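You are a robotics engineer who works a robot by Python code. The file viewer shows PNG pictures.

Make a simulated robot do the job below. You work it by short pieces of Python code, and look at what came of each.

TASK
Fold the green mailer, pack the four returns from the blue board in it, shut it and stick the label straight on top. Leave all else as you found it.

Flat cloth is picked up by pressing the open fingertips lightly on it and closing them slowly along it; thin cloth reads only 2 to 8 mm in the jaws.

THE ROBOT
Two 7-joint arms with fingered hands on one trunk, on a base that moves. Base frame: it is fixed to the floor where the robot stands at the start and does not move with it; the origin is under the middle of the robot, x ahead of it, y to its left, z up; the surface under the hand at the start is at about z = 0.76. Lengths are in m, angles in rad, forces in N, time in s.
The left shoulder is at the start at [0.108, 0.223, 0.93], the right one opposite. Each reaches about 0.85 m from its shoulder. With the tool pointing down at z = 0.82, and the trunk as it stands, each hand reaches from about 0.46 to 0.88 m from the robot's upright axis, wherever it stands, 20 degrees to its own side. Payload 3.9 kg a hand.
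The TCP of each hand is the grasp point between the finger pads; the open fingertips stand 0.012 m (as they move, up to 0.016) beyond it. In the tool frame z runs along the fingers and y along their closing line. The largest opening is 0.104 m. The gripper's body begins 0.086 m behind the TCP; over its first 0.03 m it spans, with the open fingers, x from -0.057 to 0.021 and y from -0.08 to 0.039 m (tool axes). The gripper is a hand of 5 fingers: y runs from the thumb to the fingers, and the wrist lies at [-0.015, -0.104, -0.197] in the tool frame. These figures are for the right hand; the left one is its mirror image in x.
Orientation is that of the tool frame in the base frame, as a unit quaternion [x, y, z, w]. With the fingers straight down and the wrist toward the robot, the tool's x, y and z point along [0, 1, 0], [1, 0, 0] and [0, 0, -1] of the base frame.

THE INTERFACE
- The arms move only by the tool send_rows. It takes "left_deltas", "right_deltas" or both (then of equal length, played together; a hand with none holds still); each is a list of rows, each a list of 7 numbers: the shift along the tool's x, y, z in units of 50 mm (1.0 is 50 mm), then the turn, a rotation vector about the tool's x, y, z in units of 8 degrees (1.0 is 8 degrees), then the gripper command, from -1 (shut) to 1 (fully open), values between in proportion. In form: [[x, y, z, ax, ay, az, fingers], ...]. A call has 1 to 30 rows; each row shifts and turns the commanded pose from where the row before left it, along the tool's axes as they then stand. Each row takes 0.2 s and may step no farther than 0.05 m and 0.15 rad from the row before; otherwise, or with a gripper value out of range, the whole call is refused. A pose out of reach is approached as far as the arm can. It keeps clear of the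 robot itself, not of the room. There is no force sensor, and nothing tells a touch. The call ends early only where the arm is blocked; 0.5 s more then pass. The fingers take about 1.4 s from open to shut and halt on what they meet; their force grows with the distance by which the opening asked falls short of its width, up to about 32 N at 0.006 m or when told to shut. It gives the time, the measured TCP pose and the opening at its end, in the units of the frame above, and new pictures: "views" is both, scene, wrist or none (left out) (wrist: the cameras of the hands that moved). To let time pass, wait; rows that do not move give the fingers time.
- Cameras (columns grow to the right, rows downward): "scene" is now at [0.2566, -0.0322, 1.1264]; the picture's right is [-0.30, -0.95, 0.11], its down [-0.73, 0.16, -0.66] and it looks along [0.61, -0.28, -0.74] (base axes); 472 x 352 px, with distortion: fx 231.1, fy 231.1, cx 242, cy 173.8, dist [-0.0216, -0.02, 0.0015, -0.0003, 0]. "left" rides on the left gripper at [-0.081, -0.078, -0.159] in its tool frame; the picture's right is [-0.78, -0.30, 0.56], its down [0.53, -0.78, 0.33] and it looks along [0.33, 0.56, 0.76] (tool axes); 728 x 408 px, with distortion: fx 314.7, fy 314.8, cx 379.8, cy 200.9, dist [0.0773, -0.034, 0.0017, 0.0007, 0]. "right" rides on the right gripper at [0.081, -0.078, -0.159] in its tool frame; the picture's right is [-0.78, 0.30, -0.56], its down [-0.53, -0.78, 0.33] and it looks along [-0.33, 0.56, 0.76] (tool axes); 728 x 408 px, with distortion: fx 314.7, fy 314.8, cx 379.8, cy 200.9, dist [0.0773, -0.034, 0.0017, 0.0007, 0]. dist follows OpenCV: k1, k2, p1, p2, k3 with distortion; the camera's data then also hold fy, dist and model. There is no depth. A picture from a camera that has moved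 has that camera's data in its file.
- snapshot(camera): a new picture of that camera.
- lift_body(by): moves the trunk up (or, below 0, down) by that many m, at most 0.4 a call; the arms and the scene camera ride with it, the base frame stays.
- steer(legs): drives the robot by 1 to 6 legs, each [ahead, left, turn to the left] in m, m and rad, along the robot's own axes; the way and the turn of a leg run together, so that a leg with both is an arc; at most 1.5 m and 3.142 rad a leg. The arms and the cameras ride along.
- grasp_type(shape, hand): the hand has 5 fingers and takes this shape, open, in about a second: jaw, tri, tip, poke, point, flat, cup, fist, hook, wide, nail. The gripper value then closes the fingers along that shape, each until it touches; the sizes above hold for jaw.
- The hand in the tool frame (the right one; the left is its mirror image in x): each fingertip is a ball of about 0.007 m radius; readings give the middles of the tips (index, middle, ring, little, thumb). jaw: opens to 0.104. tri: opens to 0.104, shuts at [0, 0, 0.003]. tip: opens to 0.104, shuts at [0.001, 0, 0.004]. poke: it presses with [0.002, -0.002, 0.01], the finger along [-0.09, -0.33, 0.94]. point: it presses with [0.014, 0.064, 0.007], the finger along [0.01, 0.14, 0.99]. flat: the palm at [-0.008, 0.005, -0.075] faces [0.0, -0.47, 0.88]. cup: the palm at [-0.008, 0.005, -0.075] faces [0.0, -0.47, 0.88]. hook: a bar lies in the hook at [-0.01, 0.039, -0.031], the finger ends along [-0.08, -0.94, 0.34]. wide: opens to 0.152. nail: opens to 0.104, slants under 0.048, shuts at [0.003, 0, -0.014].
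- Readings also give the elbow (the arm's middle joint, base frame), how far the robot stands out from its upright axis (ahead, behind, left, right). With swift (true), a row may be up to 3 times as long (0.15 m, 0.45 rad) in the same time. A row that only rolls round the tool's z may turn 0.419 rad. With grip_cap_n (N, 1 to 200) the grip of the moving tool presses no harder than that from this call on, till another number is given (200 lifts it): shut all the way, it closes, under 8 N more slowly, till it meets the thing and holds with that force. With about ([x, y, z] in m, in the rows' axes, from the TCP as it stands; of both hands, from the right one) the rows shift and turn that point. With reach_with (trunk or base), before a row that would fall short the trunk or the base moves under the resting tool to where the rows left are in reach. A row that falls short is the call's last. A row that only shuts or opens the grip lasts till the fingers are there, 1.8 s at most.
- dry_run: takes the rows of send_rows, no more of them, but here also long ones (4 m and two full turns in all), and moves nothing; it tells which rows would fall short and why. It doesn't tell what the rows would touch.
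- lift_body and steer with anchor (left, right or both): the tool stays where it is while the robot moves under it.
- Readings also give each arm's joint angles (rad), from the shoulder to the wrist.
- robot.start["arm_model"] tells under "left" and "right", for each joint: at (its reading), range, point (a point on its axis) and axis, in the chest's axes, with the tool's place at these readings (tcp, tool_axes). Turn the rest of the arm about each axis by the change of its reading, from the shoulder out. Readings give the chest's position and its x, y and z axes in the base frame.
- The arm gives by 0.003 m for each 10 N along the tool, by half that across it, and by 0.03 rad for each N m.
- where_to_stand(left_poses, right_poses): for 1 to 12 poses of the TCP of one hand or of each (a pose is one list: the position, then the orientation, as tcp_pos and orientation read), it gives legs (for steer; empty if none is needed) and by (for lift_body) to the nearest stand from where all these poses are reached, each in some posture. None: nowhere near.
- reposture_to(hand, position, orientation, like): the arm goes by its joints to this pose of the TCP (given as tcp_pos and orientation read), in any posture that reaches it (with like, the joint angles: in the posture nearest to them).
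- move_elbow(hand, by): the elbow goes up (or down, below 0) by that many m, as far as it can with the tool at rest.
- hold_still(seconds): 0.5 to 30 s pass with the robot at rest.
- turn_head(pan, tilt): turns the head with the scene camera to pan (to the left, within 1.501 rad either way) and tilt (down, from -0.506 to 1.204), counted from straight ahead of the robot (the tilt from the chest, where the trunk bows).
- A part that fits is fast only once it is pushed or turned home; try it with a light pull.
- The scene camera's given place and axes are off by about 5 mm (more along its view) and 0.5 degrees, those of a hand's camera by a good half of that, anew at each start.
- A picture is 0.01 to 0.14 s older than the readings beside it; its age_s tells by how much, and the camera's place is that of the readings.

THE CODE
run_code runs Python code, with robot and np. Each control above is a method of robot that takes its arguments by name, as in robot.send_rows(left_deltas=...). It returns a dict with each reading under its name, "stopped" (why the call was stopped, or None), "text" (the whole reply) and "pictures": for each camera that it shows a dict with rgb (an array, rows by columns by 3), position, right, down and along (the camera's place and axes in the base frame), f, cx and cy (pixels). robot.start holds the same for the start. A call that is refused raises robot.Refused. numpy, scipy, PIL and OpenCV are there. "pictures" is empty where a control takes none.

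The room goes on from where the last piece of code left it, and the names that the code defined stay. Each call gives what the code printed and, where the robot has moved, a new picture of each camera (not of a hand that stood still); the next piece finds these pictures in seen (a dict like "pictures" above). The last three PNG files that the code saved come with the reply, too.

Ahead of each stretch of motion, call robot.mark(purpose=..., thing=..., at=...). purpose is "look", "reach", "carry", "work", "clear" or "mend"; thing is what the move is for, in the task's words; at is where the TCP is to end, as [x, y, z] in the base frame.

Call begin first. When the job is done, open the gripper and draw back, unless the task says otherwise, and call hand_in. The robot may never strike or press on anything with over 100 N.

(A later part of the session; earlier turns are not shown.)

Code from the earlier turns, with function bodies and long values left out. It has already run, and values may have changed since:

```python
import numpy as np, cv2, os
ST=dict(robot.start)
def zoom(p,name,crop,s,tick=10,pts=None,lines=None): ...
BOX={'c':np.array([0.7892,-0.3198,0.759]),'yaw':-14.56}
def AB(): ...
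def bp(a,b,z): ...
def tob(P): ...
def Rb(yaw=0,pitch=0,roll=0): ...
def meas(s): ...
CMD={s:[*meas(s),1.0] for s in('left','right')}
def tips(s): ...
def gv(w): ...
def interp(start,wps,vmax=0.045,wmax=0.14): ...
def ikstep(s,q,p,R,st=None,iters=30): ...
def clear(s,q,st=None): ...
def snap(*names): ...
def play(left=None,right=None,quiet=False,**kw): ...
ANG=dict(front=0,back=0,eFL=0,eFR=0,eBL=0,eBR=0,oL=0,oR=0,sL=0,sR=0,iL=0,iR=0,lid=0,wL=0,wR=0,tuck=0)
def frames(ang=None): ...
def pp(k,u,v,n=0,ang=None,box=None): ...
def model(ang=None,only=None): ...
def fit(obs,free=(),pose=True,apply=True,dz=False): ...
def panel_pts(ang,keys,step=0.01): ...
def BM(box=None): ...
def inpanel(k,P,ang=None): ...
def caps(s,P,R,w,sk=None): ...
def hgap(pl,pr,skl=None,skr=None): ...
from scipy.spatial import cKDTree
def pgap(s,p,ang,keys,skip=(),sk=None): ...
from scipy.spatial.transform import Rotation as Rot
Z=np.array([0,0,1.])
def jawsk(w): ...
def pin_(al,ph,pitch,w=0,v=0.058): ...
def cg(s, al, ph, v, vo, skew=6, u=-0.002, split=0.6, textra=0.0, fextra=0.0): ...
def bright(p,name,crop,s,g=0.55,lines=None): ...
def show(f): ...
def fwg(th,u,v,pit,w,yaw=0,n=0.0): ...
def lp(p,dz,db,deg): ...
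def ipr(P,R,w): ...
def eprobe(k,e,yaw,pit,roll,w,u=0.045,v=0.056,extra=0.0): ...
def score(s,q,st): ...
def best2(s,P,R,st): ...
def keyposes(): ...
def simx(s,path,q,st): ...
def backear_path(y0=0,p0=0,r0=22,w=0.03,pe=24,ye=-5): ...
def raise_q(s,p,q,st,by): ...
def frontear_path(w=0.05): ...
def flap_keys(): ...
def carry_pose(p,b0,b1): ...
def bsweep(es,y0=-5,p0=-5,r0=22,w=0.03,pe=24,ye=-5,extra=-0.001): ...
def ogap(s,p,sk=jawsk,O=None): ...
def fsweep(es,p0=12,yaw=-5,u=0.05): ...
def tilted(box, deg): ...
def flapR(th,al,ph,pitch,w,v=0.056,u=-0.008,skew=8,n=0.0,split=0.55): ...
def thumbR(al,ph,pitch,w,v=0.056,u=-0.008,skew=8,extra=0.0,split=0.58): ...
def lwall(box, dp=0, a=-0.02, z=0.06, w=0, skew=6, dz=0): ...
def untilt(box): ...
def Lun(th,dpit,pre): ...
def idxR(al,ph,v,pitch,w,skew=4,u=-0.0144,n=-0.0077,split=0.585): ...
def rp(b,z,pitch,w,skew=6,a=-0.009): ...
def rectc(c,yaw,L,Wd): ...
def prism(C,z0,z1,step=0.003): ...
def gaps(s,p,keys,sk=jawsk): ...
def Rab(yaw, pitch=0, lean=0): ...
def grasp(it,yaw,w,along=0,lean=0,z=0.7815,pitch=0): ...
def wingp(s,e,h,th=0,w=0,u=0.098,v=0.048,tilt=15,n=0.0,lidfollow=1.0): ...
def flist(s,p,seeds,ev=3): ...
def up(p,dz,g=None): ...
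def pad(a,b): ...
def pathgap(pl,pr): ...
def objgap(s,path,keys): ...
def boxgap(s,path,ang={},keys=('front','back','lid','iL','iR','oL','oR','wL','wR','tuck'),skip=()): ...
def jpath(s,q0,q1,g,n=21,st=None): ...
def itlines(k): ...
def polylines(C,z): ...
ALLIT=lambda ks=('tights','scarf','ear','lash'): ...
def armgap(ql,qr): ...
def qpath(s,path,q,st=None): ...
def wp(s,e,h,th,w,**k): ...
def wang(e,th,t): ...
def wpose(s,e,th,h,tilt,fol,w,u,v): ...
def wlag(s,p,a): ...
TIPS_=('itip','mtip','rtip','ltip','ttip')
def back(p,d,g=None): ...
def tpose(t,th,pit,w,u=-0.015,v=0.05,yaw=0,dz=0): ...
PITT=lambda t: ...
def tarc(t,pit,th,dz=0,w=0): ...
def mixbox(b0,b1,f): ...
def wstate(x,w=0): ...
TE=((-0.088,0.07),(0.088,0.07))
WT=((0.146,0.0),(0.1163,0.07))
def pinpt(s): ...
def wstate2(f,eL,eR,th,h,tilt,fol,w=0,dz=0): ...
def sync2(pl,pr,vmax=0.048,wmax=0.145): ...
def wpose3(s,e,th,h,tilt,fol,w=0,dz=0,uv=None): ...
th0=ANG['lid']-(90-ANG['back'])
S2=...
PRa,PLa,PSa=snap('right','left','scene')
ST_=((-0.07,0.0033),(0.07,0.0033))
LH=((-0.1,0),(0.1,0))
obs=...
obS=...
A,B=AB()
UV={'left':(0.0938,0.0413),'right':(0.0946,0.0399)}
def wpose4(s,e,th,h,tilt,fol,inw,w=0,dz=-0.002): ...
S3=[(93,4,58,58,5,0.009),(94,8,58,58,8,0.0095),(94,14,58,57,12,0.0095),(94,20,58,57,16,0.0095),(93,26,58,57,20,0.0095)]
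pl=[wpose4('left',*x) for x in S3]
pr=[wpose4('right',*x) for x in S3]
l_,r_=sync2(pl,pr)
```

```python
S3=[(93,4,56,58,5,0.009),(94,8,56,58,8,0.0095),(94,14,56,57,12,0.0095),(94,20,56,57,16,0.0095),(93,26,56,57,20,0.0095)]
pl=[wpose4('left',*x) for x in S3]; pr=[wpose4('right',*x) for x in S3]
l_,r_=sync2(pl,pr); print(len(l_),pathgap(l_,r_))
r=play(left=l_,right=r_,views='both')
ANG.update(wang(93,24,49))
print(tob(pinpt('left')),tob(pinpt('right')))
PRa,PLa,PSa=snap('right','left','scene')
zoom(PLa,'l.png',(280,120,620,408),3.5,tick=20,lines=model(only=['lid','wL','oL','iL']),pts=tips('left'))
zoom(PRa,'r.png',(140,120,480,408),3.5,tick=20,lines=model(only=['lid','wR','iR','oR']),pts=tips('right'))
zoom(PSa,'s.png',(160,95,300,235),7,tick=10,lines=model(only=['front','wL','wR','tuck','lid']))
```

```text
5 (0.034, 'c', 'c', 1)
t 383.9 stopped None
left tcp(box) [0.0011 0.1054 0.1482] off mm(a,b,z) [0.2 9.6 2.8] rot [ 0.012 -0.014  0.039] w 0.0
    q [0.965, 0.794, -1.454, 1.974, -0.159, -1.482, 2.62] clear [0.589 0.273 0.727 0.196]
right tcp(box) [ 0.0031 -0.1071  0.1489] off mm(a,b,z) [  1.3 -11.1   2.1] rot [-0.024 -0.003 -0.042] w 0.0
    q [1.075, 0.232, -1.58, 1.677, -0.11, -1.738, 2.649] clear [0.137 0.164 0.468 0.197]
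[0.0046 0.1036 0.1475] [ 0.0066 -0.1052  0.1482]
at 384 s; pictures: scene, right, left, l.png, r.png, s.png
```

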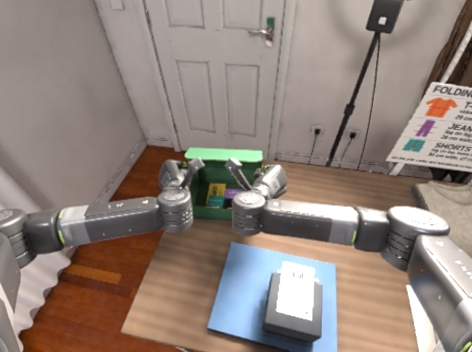

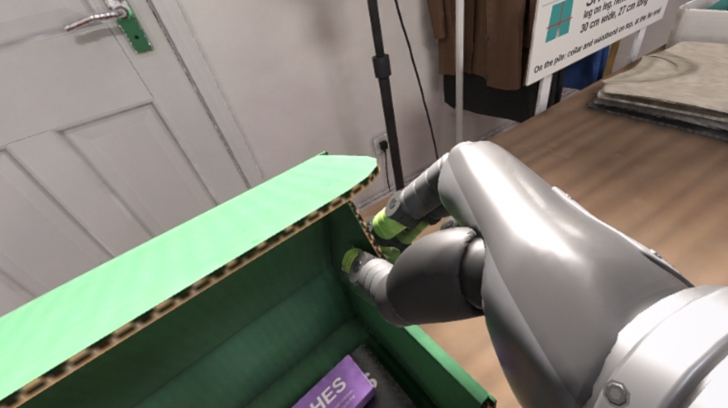

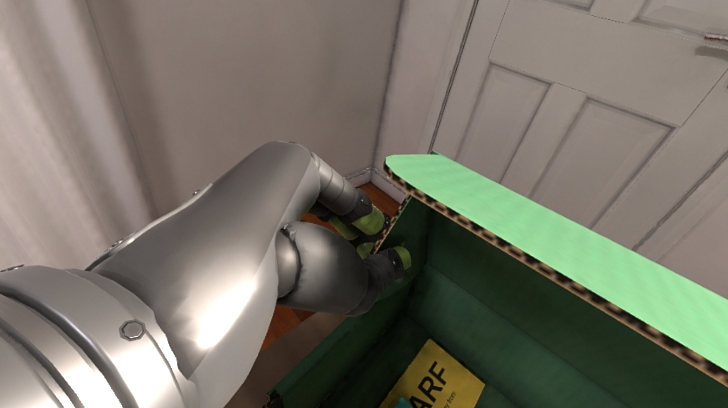

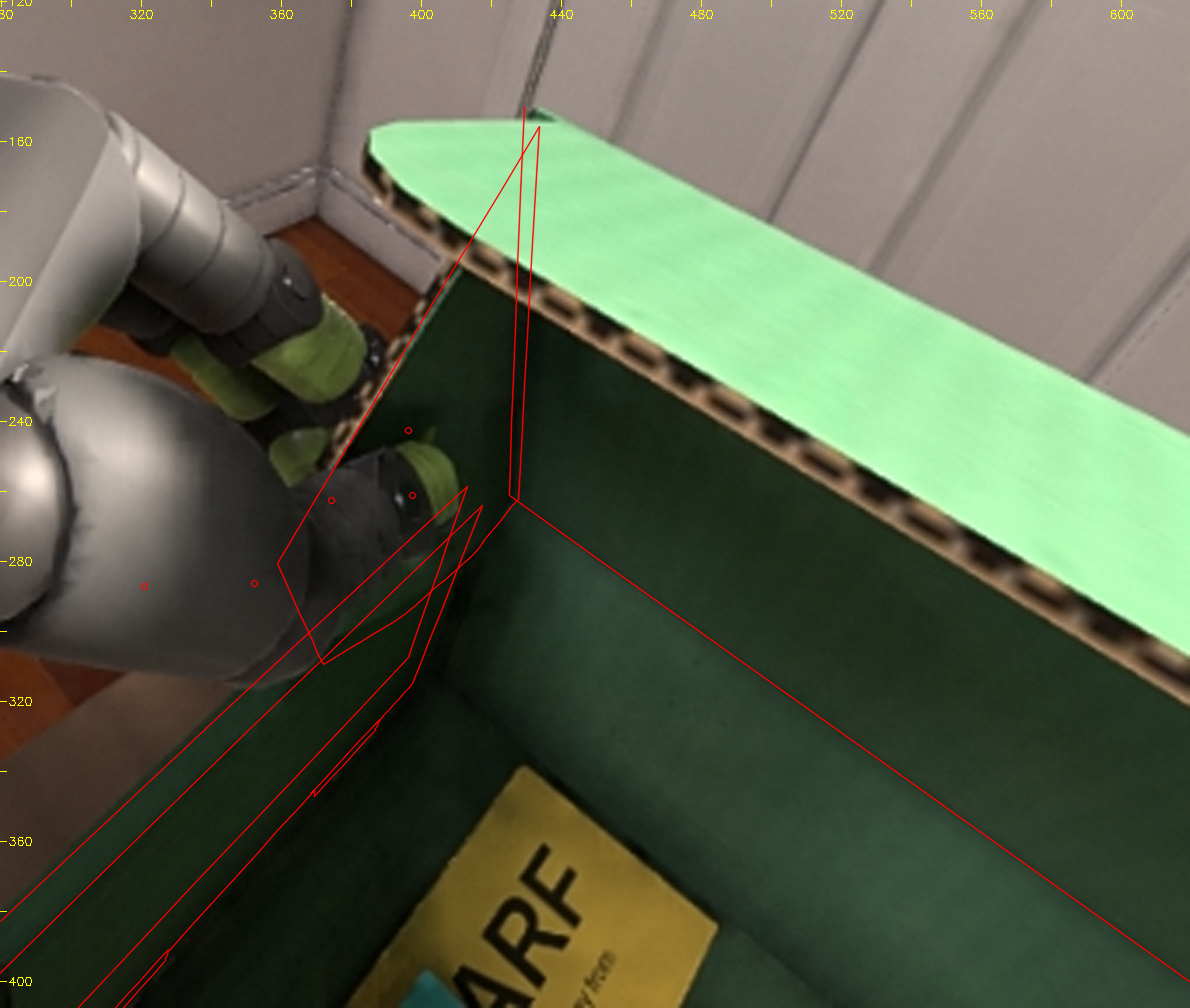

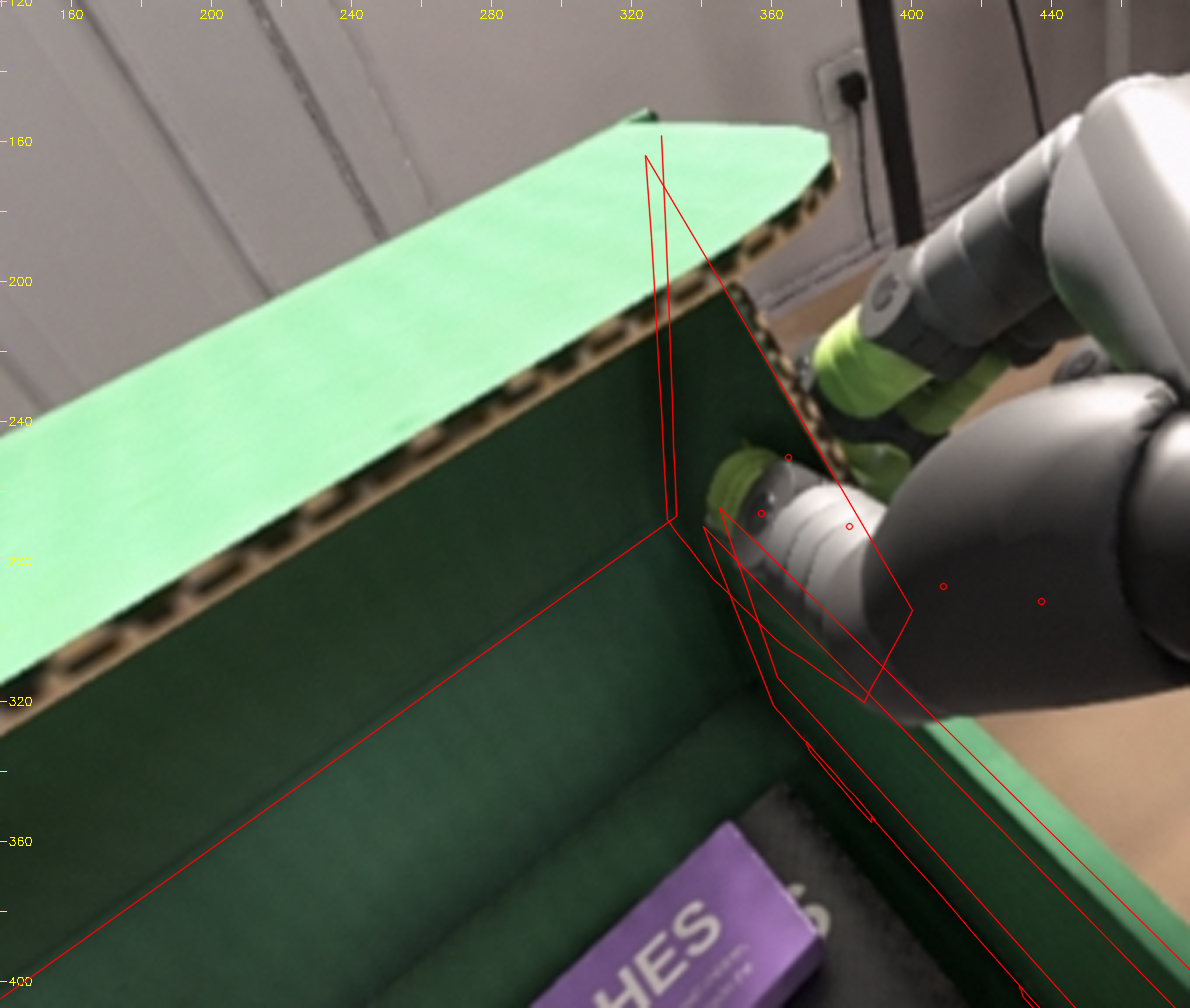

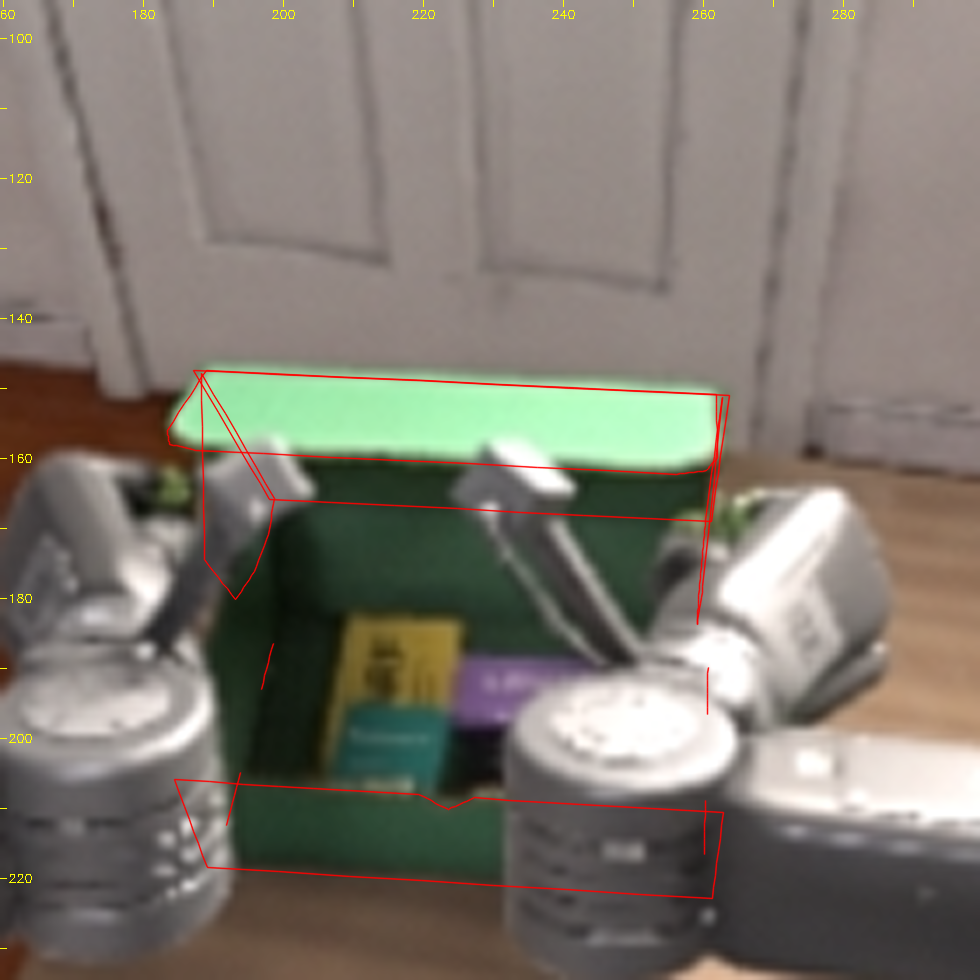

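```python
def gz(p,name,crop,s,g=0.5,gain=1.6,lines=None,pts=None):
    q=dict(p); im=np.asarray(p['rgb'],float)/255; q['rgb']=np.clip((im**g)*gain*255-60,0,255).astype(np.uint8); zoom(q,name,crop,s,tick=20,lines=lines,pts=pts)
gz(PLa,'l.png',(300,220,500,400),5,gain=2.0)
gz(PRa,'r.png',(280,220,480,400),5,gain=2.0)
```

```text
at 384 s; pictures: l.png, r.png
```

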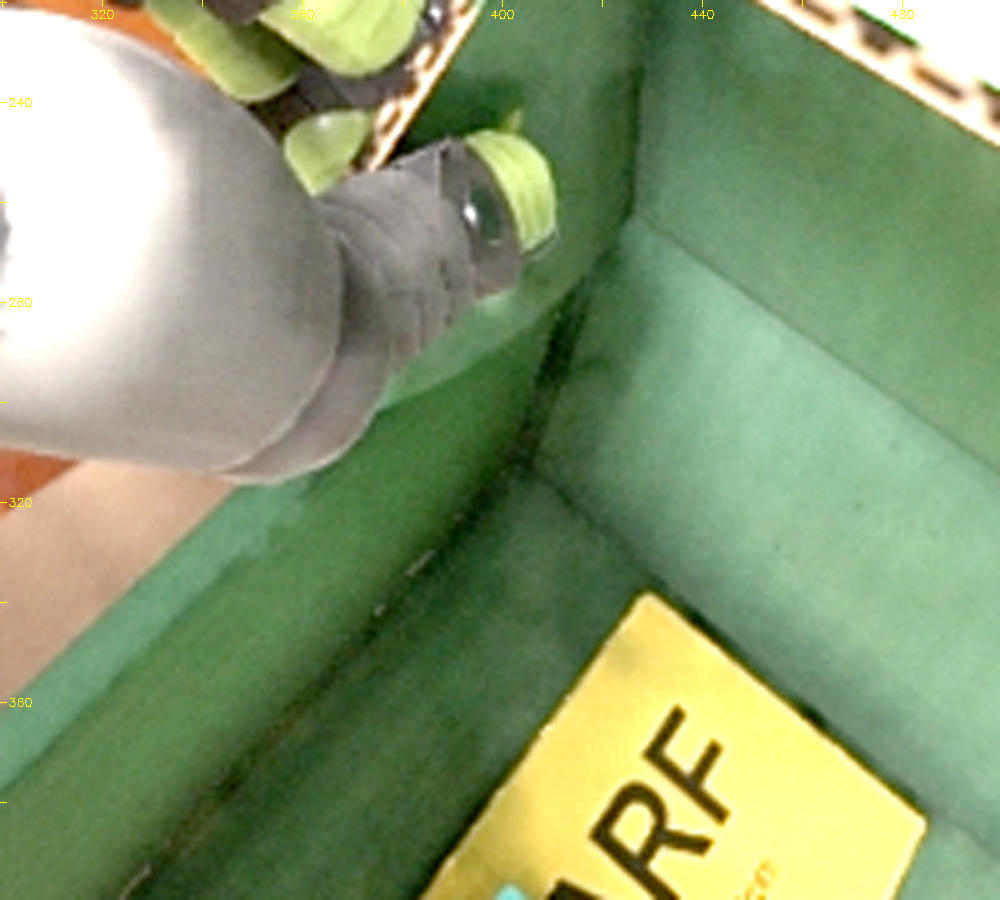

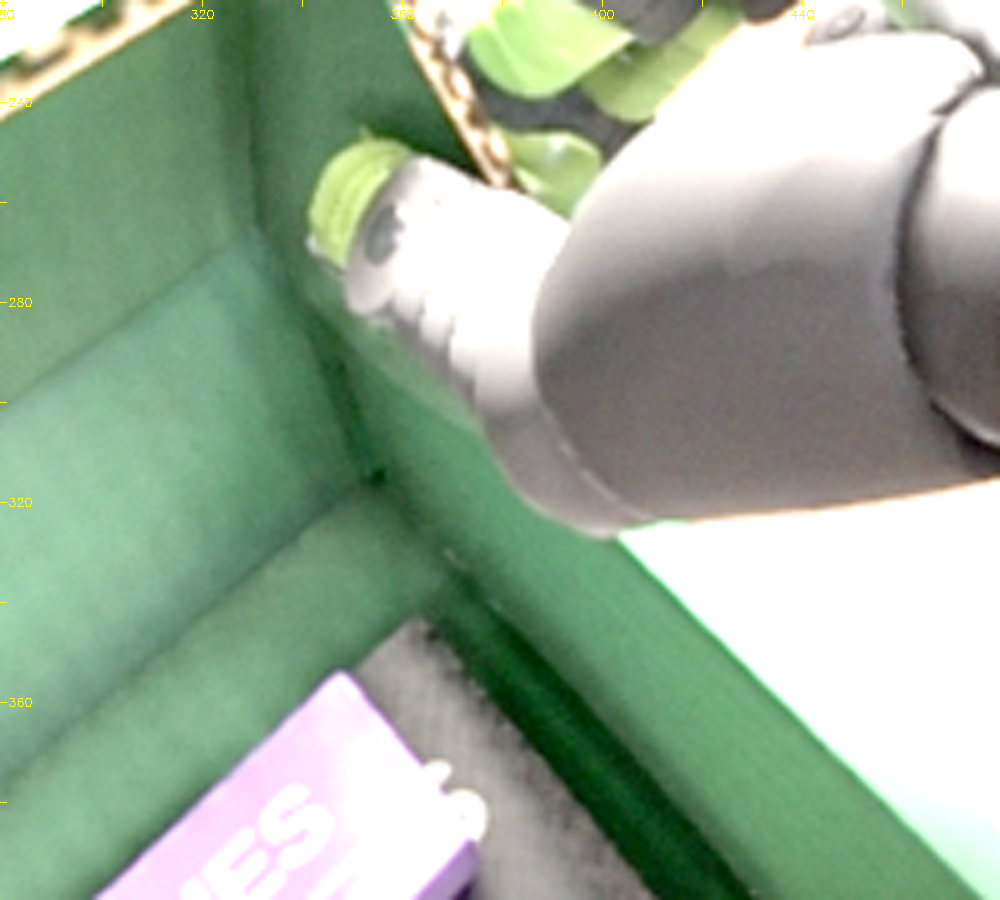

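```python
ALLP=['lid','tuck','wL','wR','oL','oR','front','back','iL','iR']
def touchpose(s,k,u,v,ang,R,w,side=-1):
    """pose whose nearest fingertip just touches panel k's outer face, fingertip group centred at (u,v)"""
    c_,r_,n_=caps(s,np.zeros(3),R,w,jawsk); O,U,V,N=frames(ang)[k]; M=BM(); Nw=M@N*side
    tip=np.isin(n_,TIPS_); h=c_[tip]@Nw-r_[tip]; i=h.argmin()
    P=pp(k,u,v,0,ang)+Nw*(0.0017+r_[tip][i])-c_[tip][i]
    return (P,R,gv(w) if w>0.001 else -1.0),str(n_[tip][i])
def bodygap(s,p,T,w):
    c_,r_,n_=caps(s,p[0],p[1],w,jawsk); t_,_,tn=caps(s,p[0],p[1],w,jawsk)
    tp=c_[np.isin(n_,TIPS_)]; far=np.linalg.norm(c_[:,None]-tp[None],axis=2).min(1)>0.014
    d=T.query(c_[far])[0]-r_[far]-0.0017; i=d.argmin(); return round(float(d[i]),3),str(n_[far][i])
qL=np.array(ST['left_joint angles']); qR=np.array(ST['right_joint angles'])
STG=[(48,72),(64,100),(91,82)]; TS=[cKDTree(panel_pts(wang(88,*x),ALLP,0.004)) for x in STG]
print([ (n,np.round(a,3),ra) for n,a,ra,b,rb in jawsk(0.0) if n in TIPS_])
res=[]
for yaw in(-45,-30,-15,0,20,40):
  for pit in(-25,-12,0,12):
    for roll in(-15,-30,-45):
      R=Rb(yaw,pit,roll); g=[];ps=[]
      for x,T in zip(STG,TS):
          p,n=touchpose('left','lid',0.035,0.07,wang(88,*x),R,0.0); g.append(bodygap('left',p,T,0.0)+(n,)); ps.append(p)
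      if min(x[0] for x in g)<0.003: continue
      q,e=ikstep('left',[1.3,0.8,-1.4,1.4,1.1,-0.8,1.0],ps[1][0],R,iters=60)
      res.append((yaw,pit,roll,g,round(float(e),3),np.round(q,2).tolist()))
for x in res:
    if x[4]<0.002: print(x)
```

```text
[('itip', array([ 0.006,  0.018, -0.012]), 0.007), ('mtip', array([-0.011,  0.018, -0.011]), 0.007), ('rtip', array([-0.028,  0.018, -0.015]), 0.007), ('ttip', array([ 0.   , -0.02 , -0.017]), 0.009)]
(-45, -25, -15, [(0.026, 'l', 'itip'), (0.017, 'l', 'mtip'), (0.006, 'l', 'rtip')], 0.0, [1.4, 0.36, -1.48, 0.89, 1.68, -1.31, -0.16])
(-45, -12, -15, [(0.023, 't', 'ttip'), (0.019, 'l', 'ttip'), (0.007, 'l', 'rtip')], 0.0, [1.34, 0.47, -1.43, 1.02, 1.71, -1.1, -0.22])
(-45, 0, -15, [(0.018, 't', 'ttip'), (0.022, 'l', 'ttip'), (0.008, 'l', 'rtip')], 0.0, [1.26, 0.6, -1.38, 1.19, 1.74, -0.9, -0.28])
(-45, 0, -30, [(0.02, 't', 'ttip'), (0.012, 'l', 'ttip'), (0.003, 'l', 'rtip')], 0.0, [1.2, 0.51, -1.25, 0.9, 1.98, -1.09, -0.47])
(-45, 12, -15, [(0.012, 't', 'ttip'), (0.019, 't', 'ttip'), (0.008, 'l', 'rtip')], 0.0, [1.17, 0.7, -1.32, 1.29, 1.84, -0.7, -0.43])
(-45, 12, -30, [(0.014, 't', 'ttip'), (0.015, 'l', 'ttip'), (0.004, 'l', 'rtip')], 0.0, [1.09, 0.59, -1.14, 1.01, 2.08, -0.97, -0.65])
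(-30, -25, -15, [(0.022, 'l', 'ttip'), (0.015, 'l', 'mtip'), (0.006, 'l', 'rtip')], 0.0, [1.4, 0.42, -1.49, 1.0, 1.62, -1.24, 0.17])
(-30, -12, -15, [(0.021, 't', 'ttip'), (0.016, 'l', 'ttip'), (0.007, 'l', 'rtip')], 0.0, [1.34, 0.54, -1.46, 1.17, 1.56, -1.0, 0.16])
(-30, 0, -15, [(0.016, 't', 'ttip'), (0.019, 'l', 'ttip'), (0.008, 'l', 'rtip')], 0.0, [1.28, 0.67, -1.45, 1.35, 1.49, -0.77, 0.19])
(-30, 0, -30, [(0.016, 't', 'ttip'), (0.009, 'l', 'ttip'), (0.003, 'l', 'rtip')], 0.0, [1.18, 0.65, -1.3, 1.17, 1.84, -0.83, -0.09])
(-30, 12, -15, [(0.009, 't', 'ttip'), (0.017, 't', 'ttip'), (0.008, 'l', 'rtip')], 0.0, [1.24, 0.77, -1.49, 1.48, 1.42, -0.5, 0.22])
(-30, 12, -30, [(0.01, 't', 'ttip'), (0.013, 'l', 'ttip'), (0.004, 'l', 'rtip')], 0.0, [1.08, 0.72, -1.24, 1.28, 1.93, -0.64, -0.27])
(-15, -25, -15, [(0.016, 'l', 'ttip'), (0.011, 'l', 'mtip'), (0.006, 'l', 'rtip')], 0.0, [1.39, 0.47, -1.49, 1.11, 1.53, -1.19, 0.5])
(-15, -12, -15, [(0.019, 'l', 'ttip'), (0.012, 'l', 'ttip'), (0.007, 'l', 'rtip')], 0.0, [1.34, 0.59, -1.48, 1.29, 1.37, -0.97, 0.57])
(-15, 0, -15, [(0.013, 't', 'ttip'), (0.016, 'l', 'ttip'), (0.008, 'l', 'rtip')], 0.0, [1.28, 0.7, -1.48, 1.48, 1.15, -0.77, 0.72])
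(-15, 0, -30, [(0.012, 't', 'ttip'), (0.006, 'l', 'rtip'), (0.003, 'l', 'rtip')], 0.0, [1.21, 0.76, -1.41, 1.51, 1.4, -0.65, 0.62])
(-15, 12, -15, [(0.006, 't', 'ttip'), (0.015, 't', 'ttip'), (0.008, 'l', 'rtip')], 0.0, [1.2, 0.78, -1.47, 1.62, 0.82, -0.6, 0.94])
(-15, 12, -30, [(0.006, 't', 'ttip'), (0.009, 'l', 'ttip'), (0.004, 'l', 'rtip')], 0.0, [1.16, 0.81, -1.45, 1.5, 1.4, -0.37, 0.49])
(0, -25, -15, [(0.008, 'l', 'rtip'), (0.008, 'l', 'rtip'), (0.006, 'l', 'rtip')], 0.0, [1.37, 0.47, -1.47, 1.2, 1.39, -1.19, 0.87])
(0, -12, -15, [(0.012, 'l', 'ttip'), (0.008, 'l', 'rtip'), (0.007, 'l', 'rtip')], 0.0, [1.33, 0.58, -1.47, 1.46, 1.12, -1.05, 1.07])
(0, -12, -30, [(0.004, 'l', 'rtip'), (0.004, 'l', 'rtip'), (0.003, 'l', 'rtip')], 0.0, [1.25, 0.69, -1.4, 1.47, 1.26, -0.86, 1.04])
(0, 0, -15, [(0.011, 't', 'ttip'), (0.011, 'l', 'ttip'), (0.008, 'l', 'rtip')], 0.0, [1.28, 0.69, -1.49, 1.58, 0.87, -0.9, 1.18])
(0, 0, -30, [(0.006, 'l', 'ttip'), (0.004, 'l', 'rtip'), (0.003, 'l', 'rtip')], 0.0, [1.19, 0.76, -1.41, 1.63, 0.94, -0.71, 1.23])
(0, 12, -15, [(0.004, 't', 'ttip'), (0.013, 't', 'ttip'), (0.008, 'l', 'rtip')], 0.0, [1.18, 0.75, -1.46, 1.71, 0.5, -0.84, 1.38])
(0, 12, -30, [(0.004, 't', 'ttip'), (0.005, 'l', 'ttip'), (0.004, 'l', 'rtip')], 0.0, [1.06, 0.82, -1.36, 1.65, 0.62, -0.53, 1.33])
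(20, -25, -15, [(0.004, 'l', 'rtip'), (0.005, 'l', 'rtip'), (0.006, 'l', 'rtip')], 0.0, [1.35, 0.48, -1.43, 1.26, 1.24, -1.24, 1.29])
(20, -12, -15, [(0.004, 'l', 'rtip'), (0.006, 'l', 'rtip'), (0.007, 'l', 'rtip')], 0.0, [1.31, 0.54, -1.46, 1.48, 0.94, -1.2, 1.49])
(20, 0, -15, [(0.004, 'l', 'rtip'), (0.006, 'l', 'rtip'), (0.008, 'l', 'rtip')], 0.0, [1.26, 0.57, -1.48, 1.63, 0.64, -1.22, 1.65])
(20, 12, -15, [(0.004, 't', 'ttip'), (0.006, 'l', 'ttip'), (0.008, 'l', 'rtip')], 0.0, [1.17, 0.65, -1.47, 1.74, 0.33, -1.21, 1.73])
at 384 s; pictures: none, as the robot has not moved
```

```python
STG=[(38,48),(48,72),(58,92),(64,100),(69,100)]; TS=[cKDTree(panel_pts(wang(88,*x),ALLP,0.004)) for x in STG]; TF=cKDTree(panel_pts(wang(88,60,90),['front','oR','oL'],0.003))
RLp=Rb(-20,-8,-15)
LP=[touchpose('left','lid',0.04,0.07,wang(88,*x),RLp,0.0)[0] for x in STG]
for yaw in(0,15,30):
  for pit in(35,48,60):
    for roll in(0,15,30):
      R=Rb(yaw,pit,roll); g=[];ps=[];hg=9; q=qR
      for x,T,lp_ in zip(STG,TS,LP):
          p,n=touchpose('right','tuck',-0.005,0.046,wang(88,*x),R,0.0); g.append(bodygap('right',p,T,0.0)[0]); ps.append((p,n)); hg=min(hg,hgap(lp_,p,jawsk,jawsk)[0])
      c_,r_,n_=caps('right',p[0],R,0.0,jawsk); gf=float((TF.query(c_)[0]-r_-0.0017).min())
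      if min(g)<0.002: continue
      q,e=ikstep('right',[1.2,0.2,-1.7,1.6,0,-1.4,1.9],ps[3][0][0],R,iters=60)
      print(yaw,pit,roll,g,[n[0] for _,n in ps],'front %.3f'%gf,'hg',hg,round(float(e),3),np.round(q,2),np.round(clear('right',q)[:2],3))
```

```text
0 35 0 [0.016, 0.016, 0.013, 0.011, 0.009] ['t', 'm', 'm', 'm', 'm'] front -0.001 hg 0.039 0.0 [ 1.14  0.01 -1.86  1.65 -0.14 -1.67  1.85] [0.208 0.152]
0 35 15 [0.014, 0.008, 0.006, 0.004, 0.004] ['t', 'r', 'r', 'r', 'r'] front 0.001 hg 0.046 0.0 [ 1.11  0.12 -1.85  1.72 -0.27 -1.45  1.99] [0.175 0.137]
0 48 0 [0.011, 0.019, 0.015, 0.013, 0.012] ['t', 't', 'm', 'm', 'm'] front -0.004 hg 0.052 0.0 [ 1.08 -0.03 -1.97  1.57 -0.39 -1.74  1.93] [0.216 0.114]
0 48 15 [0.008, 0.009, 0.007, 0.006, 0.005] ['t', 't', 'r', 'r', 'r'] front -0.002 hg 0.056 0.0 [ 1.07  0.08 -1.96  1.64 -0.53 -1.52  2.08] [0.184 0.097]
0 60 0 [0.002, 0.02, 0.016, 0.015, 0.014] ['t', 't', 'm', 'm', 'm'] front -0.006 hg 0.046 0.0 [ 1.02 -0.07 -2.06  1.43 -0.59 -1.8   2.  ] [0.226 0.082]
0 60 15 [0.002, 0.012, 0.008, 0.007, 0.006] ['t', 't', 'r', 'r', 'r'] front -0.005 hg 0.048 0.0 [ 1.02  0.03 -2.05  1.51 -0.75 -1.6   2.15] [0.196 0.063]
0 60 30 [0.002, 0.004, 0.003, 0.002, 0.002] ['t', 'r', 'r', 'r', 'r'] front 0.002 hg 0.049 0.0 [ 1.    0.18 -2.02  1.57 -0.96 -1.38  2.36] [0.15  0.034]
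15 35 0 [0.015, 0.012, 0.006, 0.004, 0.003] ['t', 'm', 'r', 'r', 'r'] front -0.000 hg 0.041 0.0 [ 1.18  0.1  -1.91  1.73 -0.2  -1.41  1.82] [0.183 0.142]
15 48 0 [0.009, 0.014, 0.008, 0.006, 0.005] ['t', 't', 'm', 'r', 'r'] front -0.003 hg 0.054 0.0 [ 1.12  0.08 -2.01  1.66 -0.49 -1.49  1.94] [0.185 0.1  ]
15 60 0 [0.002, 0.016, 0.009, 0.007, 0.007] ['t', 't', 'm', 'r', 'r'] front -0.006 hg 0.046 0.0 [ 1.06  0.04 -2.09  1.53 -0.73 -1.57  2.06] [0.194 0.062]
15 60 15 [0.002, 0.006, 0.004, 0.002, 0.002] ['t', 't', 'r', 'r', 'r'] front 0.001 hg 0.047 0.0 [ 1.05  0.19 -2.05  1.6  -0.92 -1.33  2.25] [0.146 0.038]
30 60 0 [0.003, 0.011, 0.005, 0.003, 0.002] ['t', 't', 'r', 'r', 'r'] front 0.000 hg 0.047 0.0 [ 1.09  0.2  -2.09  1.61 -0.92 -1.3   2.16] [0.145 0.038]
at 384 s; pictures: none, as the robot has not moved
```

```python
S4=[(93,32,56,57,24,0.0095),(92,39,56,57,28,0.009),(91,45,56,57,31,0.008)]
pl=[wpose4('left',*x) for x in S4]; pr=[wpose4('right',*x) for x in S4]
ql,t=simx('left',pl,qL,None); print(t); qr,t=simx('right',pr,qR,None); print(t)
eL=wpose4('left',88,44,56,57,31,0.0,w=0.028,dz=0); eR=wpose4('right',88,44,56,57,31,0.0,w=0.028,dz=0)
for th in(44,36):
    print(th,pgap('right',eR,wang(88,th,48),['tuck','lid','oR','front','wR'],sk=jawsk))
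def outpose(s,da,db,dz,h,tilt,fol,w):
    p=wpose4(s,88,44,h,tilt,fol,0.0,w=w,dz=0); sg=1 if s=='left' else -1
    return (p[0]+da*A+db*B*sg+dz*Z,p[1],p[2])
OUTS=[(-0.025,-0.002,0.003,56,55,30,0.03),(-0.05,0.0,0.006,54,50,27,0.03),(-0.068,0.025,0.012,48,48,22,0.028),(-0.07,0.06,0.035,38,52,14,0.02)]
for s,q in(('left',ql),('right',qr)):
    e=eL if s=='left' else eR
    p=interp(e,[outpose(s,*x) for x in OUTS],0.012,0.05)
    print(s,simx(s,p,q,None)[1],[boxgap(s,p,wang(88,th,48),keys=('lid','tuck','front','oL','oR')) for th in(44,38,32)],[boxgap(s,p[2:],wang(88,th,48),keys=('wL','wR')) for th in(44,38,32)],objgap(s,p,['printer','label']))
    print([np.round(tob(outpose(s,*x)[0]),3).tolist() for x in OUTS])
```

```text
card 0.585 prn 0.236 tab 0.145 err 0.000 |q6| 1.44 jump 0.13 marg 0.18 q [ 0.84  0.77 -1.54  1.9  -0.49 -1.44  2.82]
card 0.136 prn 0.102 tab 0.147 err 0.000 |q6| 1.69 jump 0.10 marg 0.17 q [ 0.99  0.23 -1.71  1.62 -0.36 -1.71  2.83]
44 {'tuck': (0.015, 't'), 'lid': (0.02, 'itip'), 'oR': (0.024, 'rtip'), 'front': (0.042, 't'), 'wR': (0.008, 'itip')}
36 {'tuck': (0.038, 'p'), 'lid': (0.032, 'itip'), 'oR': (0.024, 'rtip'), 'front': (0.042, 't'), 'wR': (0.007, 'itip')}
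left card 0.593 prn 0.244 tab 0.149 err 0.000 |q6| 0.94 jump 0.07 marg 0.10 q [ 1.    1.3  -1.59  2.23 -0.22 -0.94  2.61] [(0.019, 't', 0), (0.023, 'rtip', 1), (0.023, 'rtip', 1)] [(0.006, 'itip', 0), (0.006, 'itip', 0), (0.005, 'itip', 0)] {'printer': (0.196, 'w', 2), 'label': (0.215, 'w', 2)}
[[-0.041, 0.107, 0.122], [-0.066, 0.109, 0.125], [-0.083, 0.135, 0.131], [-0.085, 0.17, 0.155]]
right card 0.040 prn 0.083 tab 0.151 err 0.000 |q6| 1.48 jump 0.06 marg 0.14 q [ 1.17  0.68 -1.76  2.19 -0.11 -1.48  2.62] [(0.018, 't', 0), (0.025, 'rtip', 0), (0.025, 'rtip', 0)] [(0.006, 'itip', 0), (0.006, 'itip', 0), (0.005, 'itip', 0)] {'printer': (0.047, 'w', 5), 'label': (0.054, 'w', 6)}
[[-0.04, -0.107, 0.124], [-0.065, -0.109, 0.127], [-0.083, -0.134, 0.133], [-0.084, -0.17, 0.157]]
at 384 s; pictures: none, as the robot has not moved
```

```python
def slerp(R0,R1,f): return R0@Rot.from_rotvec(Rot.from_matrix(R0.T@R1).as_rotvec()*f).as_matrix()
def eul(R):
    e=Rot.from_matrix(R@np.array([[0,1,0],[1,0,0],[0,0,-1.]])).as_euler('ZYX',degrees=True); return np.round([e[0]-BOX['yaw'],-e[1],e[2]],1)
print(eul(eR[1]),eul(eL[1]))
RRp=Rb(0,38,0); topR=up(touchpose('right','tuck',-0.011,0.046,wang(88,40,48),RRp,0.0)[0],0.018); print(np.round(tob(topR[0]),3))
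def rpath(W):
    return interp(eR,[(bp(*w[:3]),slerp(eR[1],RRp,w[3]),gv(w[4]) if w[4] else -1.0) for w in W]+[topR],0.012,0.05)
for W in ([(-0.04,-0.105,0.124,0,0.03),(-0.07,-0.10,0.126,0.12,0.03),(-0.115,-0.08,0.16,0.45,0.015),(-0.118,-0.05,0.215,0.8,0),(-0.095,-0.025,0.232,1,0)],
          [(-0.04,-0.105,0.124,0,0.03),(-0.072,-0.095,0.126,0.1,0.03),(-0.115,-0.06,0.155,0.4,0.015),(-0.118,-0.035,0.215,0.8,0),(-0.095,-0.02,0.232,1,0)],
          [(-0.04,-0.105,0.124,0,0.03),(-0.072,-0.10,0.126,0.2,0.03),(-0.11,-0.07,0.15,0.6,0.015),(-0.118,-0.04,0.21,1,0),(-0.095,-0.02,0.232,1,0)]):
    p=rpath(W)
    print(simx('right',p,qr,None)[1],[boxgap('right',p,wang(88,th,48),keys=('lid','tuck','front','oL','oR')) for th in(44,38,32)],[boxgap('right',p[2:],wang(88,th,48),keys=('wL','wR')) for th in(44,38)],objgap('right',p,['printer','label']))
```

```text
[-60.   16.7  59.5] [ 60.   16.7 -59.5]
[-0.054 -0.011  0.23 ]
card 0.124 prn 0.094 tab 0.152 err 0.000 |q6| 1.73 jump 0.06 marg 0.01 q [ 1.43  0.07 -1.78  1.84  0.08 -1.74  1.79] [(0.003, 'i', 10), (0.013, 'ttip', 28), (-0.004, 'ttip', 30)] [(0.0, 'itip', 2), (-0.0, 'itip', 2)] {'printer': (0.059, 'w', 0), 'label': (0.068, 'p', 5)}
card 0.125 prn 0.095 tab 0.152 err 0.000 |q6| 1.73 jump 0.06 marg 0.00 q [ 1.43  0.07 -1.78  1.84  0.08 -1.74  1.79] [(0.003, 'i', 9), (0.013, 'ttip', 28), (-0.004, 'ttip', 30)] [(-0.001, 'itip', 2), (-0.002, 'itip', 2)] {'printer': (0.059, 'w', 0), 'label': (0.069, 'p', 5)}
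card 0.122 prn 0.095 tab 0.152 err 0.000 |q6| 1.73 jump 0.06 marg 0.07 q [ 1.43  0.07 -1.78  1.84  0.08 -1.74  1.79] [(-0.001, 'i', 12), (0.013, 'ttip', 31), (-0.004, 'ttip', 33)] [(-0.001, 'itip', 3), (-0.001, 'itip', 3)] {'printer': (0.059, 'w', 0), 'label': (0.07, 'p', 6)}
at 384 s; pictures: none, as the robot has not moved
```

```python
l_,r_=sync2(pl,pr); print(len(l_),pathgap(l_,r_))
r=play(left=l_,right=r_,views='none')
print(tob(pinpt('left')),tob(pinpt('right')))
ok=all(abs(tob(pinpt(s))[2]-0.119)<0.005 for s in('left','right')) and not r['stopped']
print(ok)
if ok:
    robot.mark(purpose='clear',thing='green mailer wings',at=[float(v) for v in eR[0]])
    a1=[wpose4(s,88,45,56,57,31,0.002,dz=-0.001) for s in('left','right')]
    a2=[wpose4(s,88,44.5,56,57,31,0.0,dz=0) for s in('left','right')]
    r=play(left=[a1[0],a2[0],up(a2[0],0,gv(0.028))],right=[a1[1],a2[1],up(a2[1],0,gv(0.028))],views='both')
ANG.update(wang(88,42,48))
PRa,PLa,PSa=snap('right','left','scene')
gz(PLa,'l.png',(240,100,620,408),3.2,g=0.7,gain=1.6,lines=model(only=['lid','wL','oL','iL','tuck','front']),pts=tips('left'))
gz(PRa,'r.png',(140,100,520,408),3.2,g=0.7,gain=1.6,lines=model(only=['lid','wR','iR','oR','tuck','front']),pts=tips('right'))
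zoom(PSa,'s.png',(160,95,300,235),7,tick=10,lines=model(only=['front','wL','wR','tuck','lid']))
```

```text
3 (0.039, 'c', 'c', 0)
t 384.9 stopped None
left tcp(box) [-0.0179  0.107   0.1179] off mm(a,b,z) [-1.4  8.2  2.2] rot [-0.002 -0.019  0.036] w 0.0
    q [0.798, 0.773, -1.487, 1.908, -0.531, -1.471, 2.813] clear [0.585 0.235 0.737 0.147]
right tcp(box) [-0.0164 -0.1066  0.1196] off mm(a,b,z) [-0.4 -7.8  2.4] rot [-0.012 -0.011 -0.035] w 0.0
    q [0.902, 0.23, -1.606, 1.627, -0.468, -1.714, 2.745] clear [0.132 0.099 0.498 0.148]
[-0.0143  0.1051  0.1179] [-0.0129 -0.1047  0.1196]
True
t 387.0 stopped None
left tcp(box) [-0.0173  0.1073  0.1193] off mm(a,b,z) [-1.1 -1.6  0.8] rot [-0.006 -0.001  0.001] w 0.028
    q [0.75, 0.803, -1.417, 1.927, -0.529, -1.4, 2.775] clear [0.597 0.248 0.743 0.15 ]
right tcp(box) [-0.016  -0.1084  0.1186] off mm(a,b,z) [-0.2  0.5 -1.5] rot [-0.     0.001 -0.   ] w 0.0297
    q [0.859, 0.265, -1.546, 1.665, -0.501, -1.656, 2.695] clear [0.121 0.101 0.5   0.152]
at 387 s; pictures: scene, right, left, l.png, r.png, s.png
```

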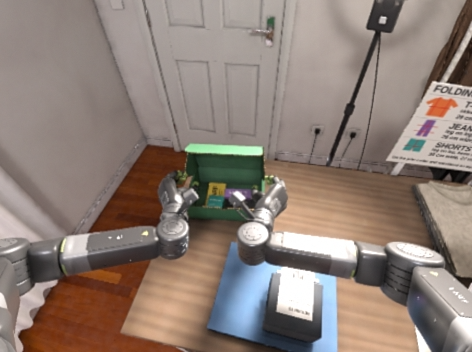

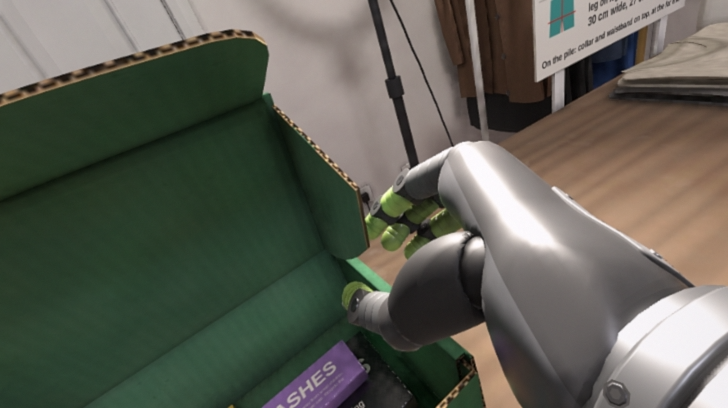

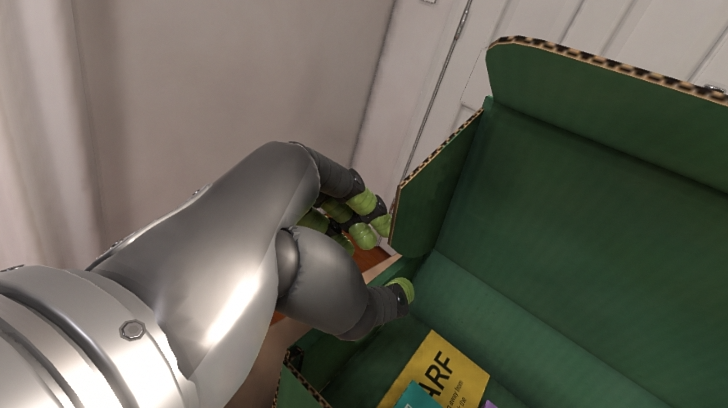

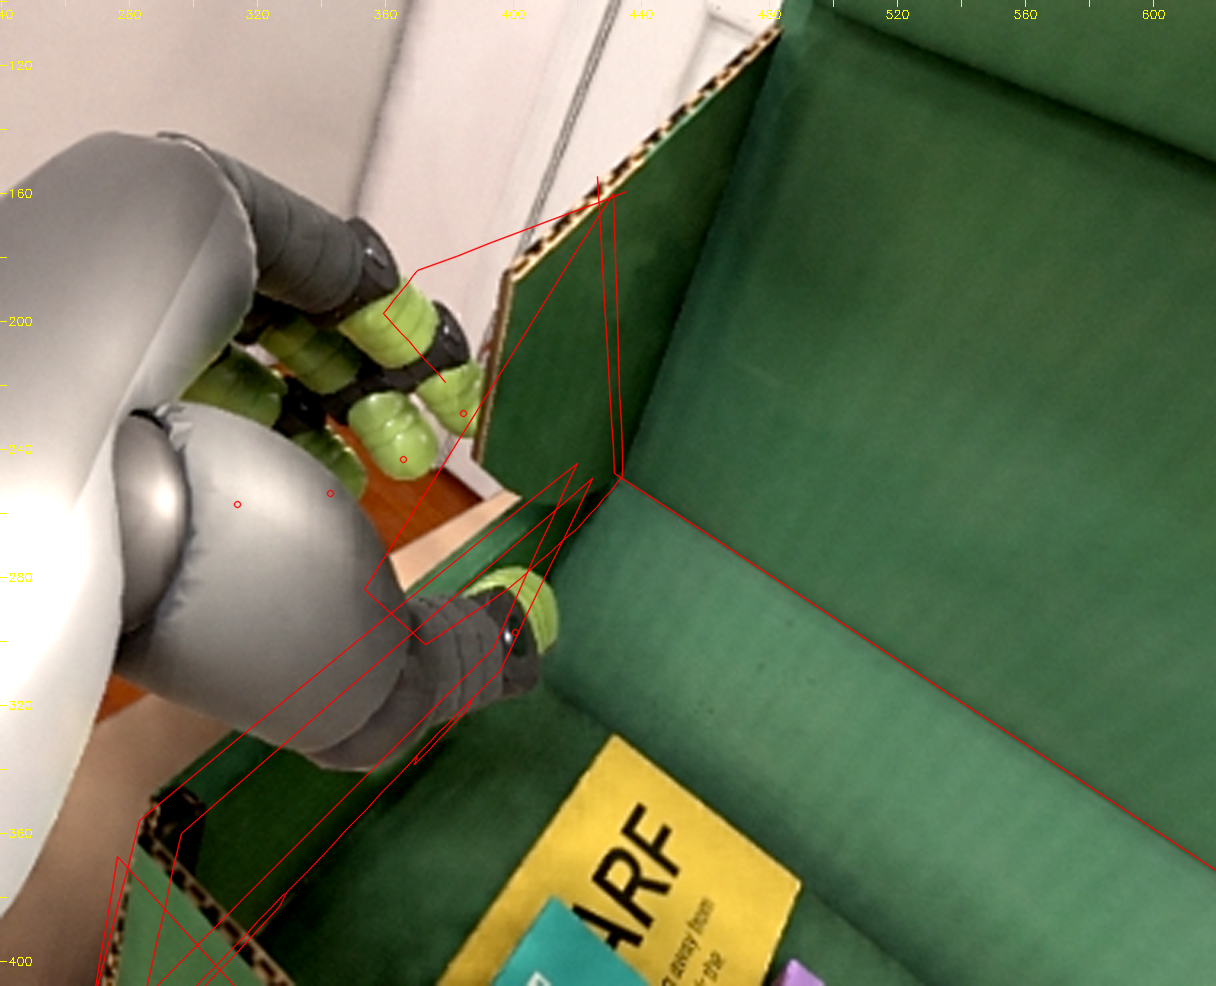

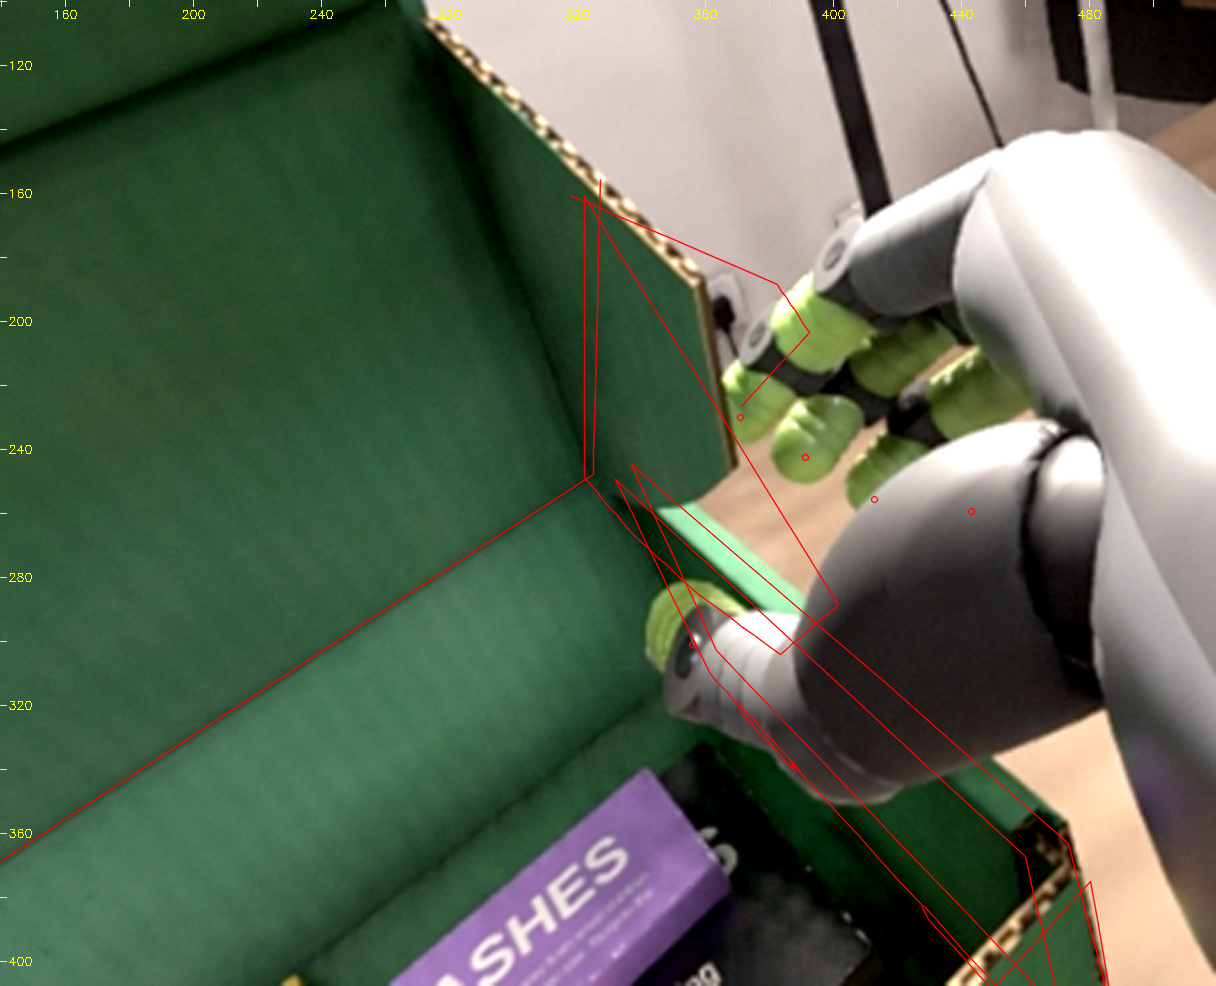

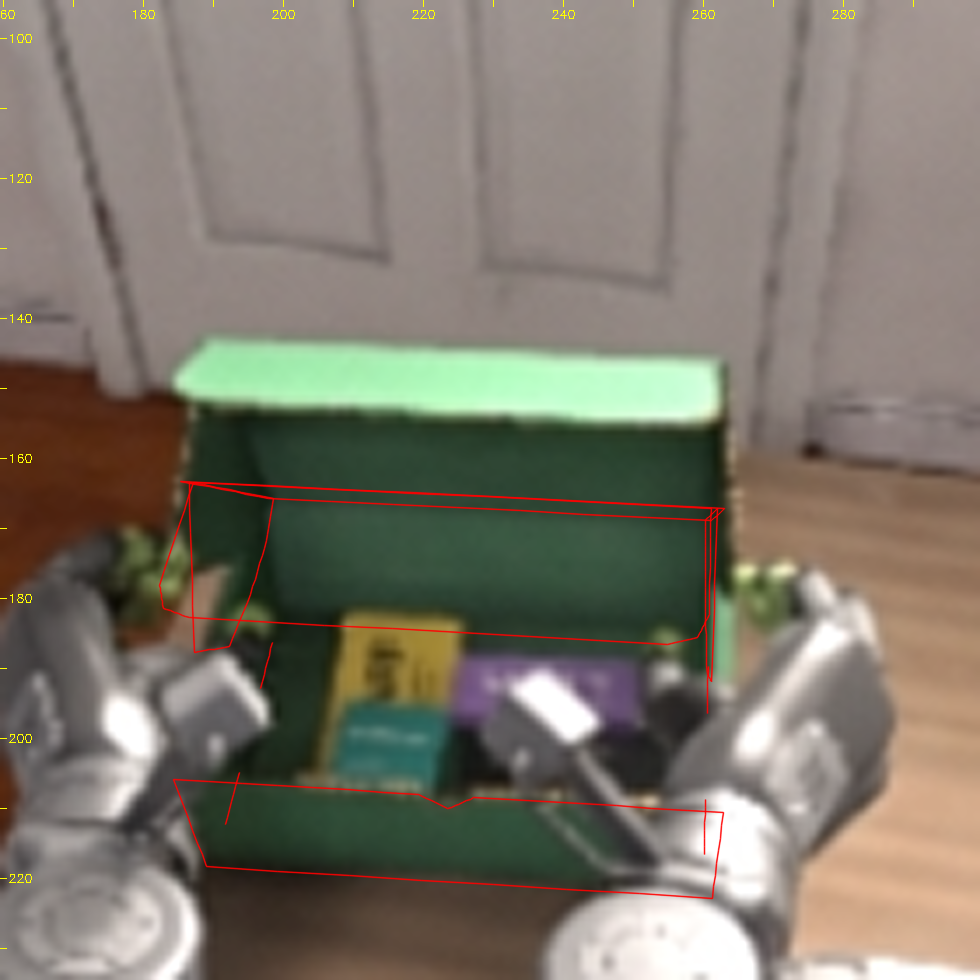

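```python
ANG.update(wang(85,20,48))
obs=[(PLa,'wL',0.1163,0.07,398.1,184.7),(PLa,'wL',0.061,0.07,387.8,242.2),(PLa,'lid',0.1083,0.1485,487,97),(PLa,'lid',*LH,240+1000/3.2,100+728/3.2,'l'),(PLa,'tuck',*TE,600,60,'l'),
(PRa,'wR',0.1163,0.07,140+700/3.2-0.3,100+278/3.2-0.3),(PRa,'wR',0.061,0.07,140+735/3.2-0.3,100+467/3.2-0.3),(PRa,'lid',-0.1083,0.1485,271,95),(PRa,'lid',*LH,140+200/3.2,100+725/3.2,'l'),(PRa,'tuck',*TE,150,54,'l'),
(PLa,'front',0.116,0.0768,240+137/3.2,100+838/3.2),(PRa,'front',-0.116,0.0768,140+1075/3.2,100+862/3.2)]
fit(obs,free=('lid','tuck','wL','wR','front','back'))
A,B=AB(); print('th',ANG['lid']-(90-ANG['back']))
print(inpanel('wL',tips('left'))); print(inpanel('wR',tips('right')))
gz(PLa,'l.png',(260,10,640,408),2.8,g=0.7,gain=1.6,lines=model(only=['lid','wL','oL','iL','tuck','front']),pts=tips('left'))
gz(PRa,'r.png',(120,10,500,408),2.8,g=0.7,gain=1.6,lines=model(only=['lid','wR','iR','oR','tuck','front']),pts=tips('right'))
```

```text
box [0.8375 0.0219 0.761 ] yaw -14.56 moved [-10.5  -0.8   0. ] {'lid': np.float64(33.4), 'tuck': np.float64(46.4), 'wL': np.float64(78.1), 'wR': np.float64(79.4), 'front': np.float64(97.2), 'back': np.float64(75.0)} res [-0.5 -0.5 -1.   2.1  2.3  1.  -1.5 -0.5  0.1 -0.1  1.   1.4 -2.9 -0.  -0.5  0.5  0.9  0.6 -0.2  0.8]
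th 18.419580658262127
[[ 0.0767  0.0724 -0.0023]
 [ 0.0644  0.0831 -0.0072]
 [ 0.0563  0.0968 -0.0135]
 [ 0.0549  0.1133 -0.0232]
 [ 0.069   0.092   0.037 ]]
[[ 0.0753  0.0695 -0.0034]
 [ 0.0634  0.0801 -0.01  ]
 [ 0.0551  0.0936 -0.0149]
 [ 0.0543  0.1104 -0.0251]
 [ 0.0662  0.0915  0.0345]]
at 387 s; pictures: l.png, r.png
```

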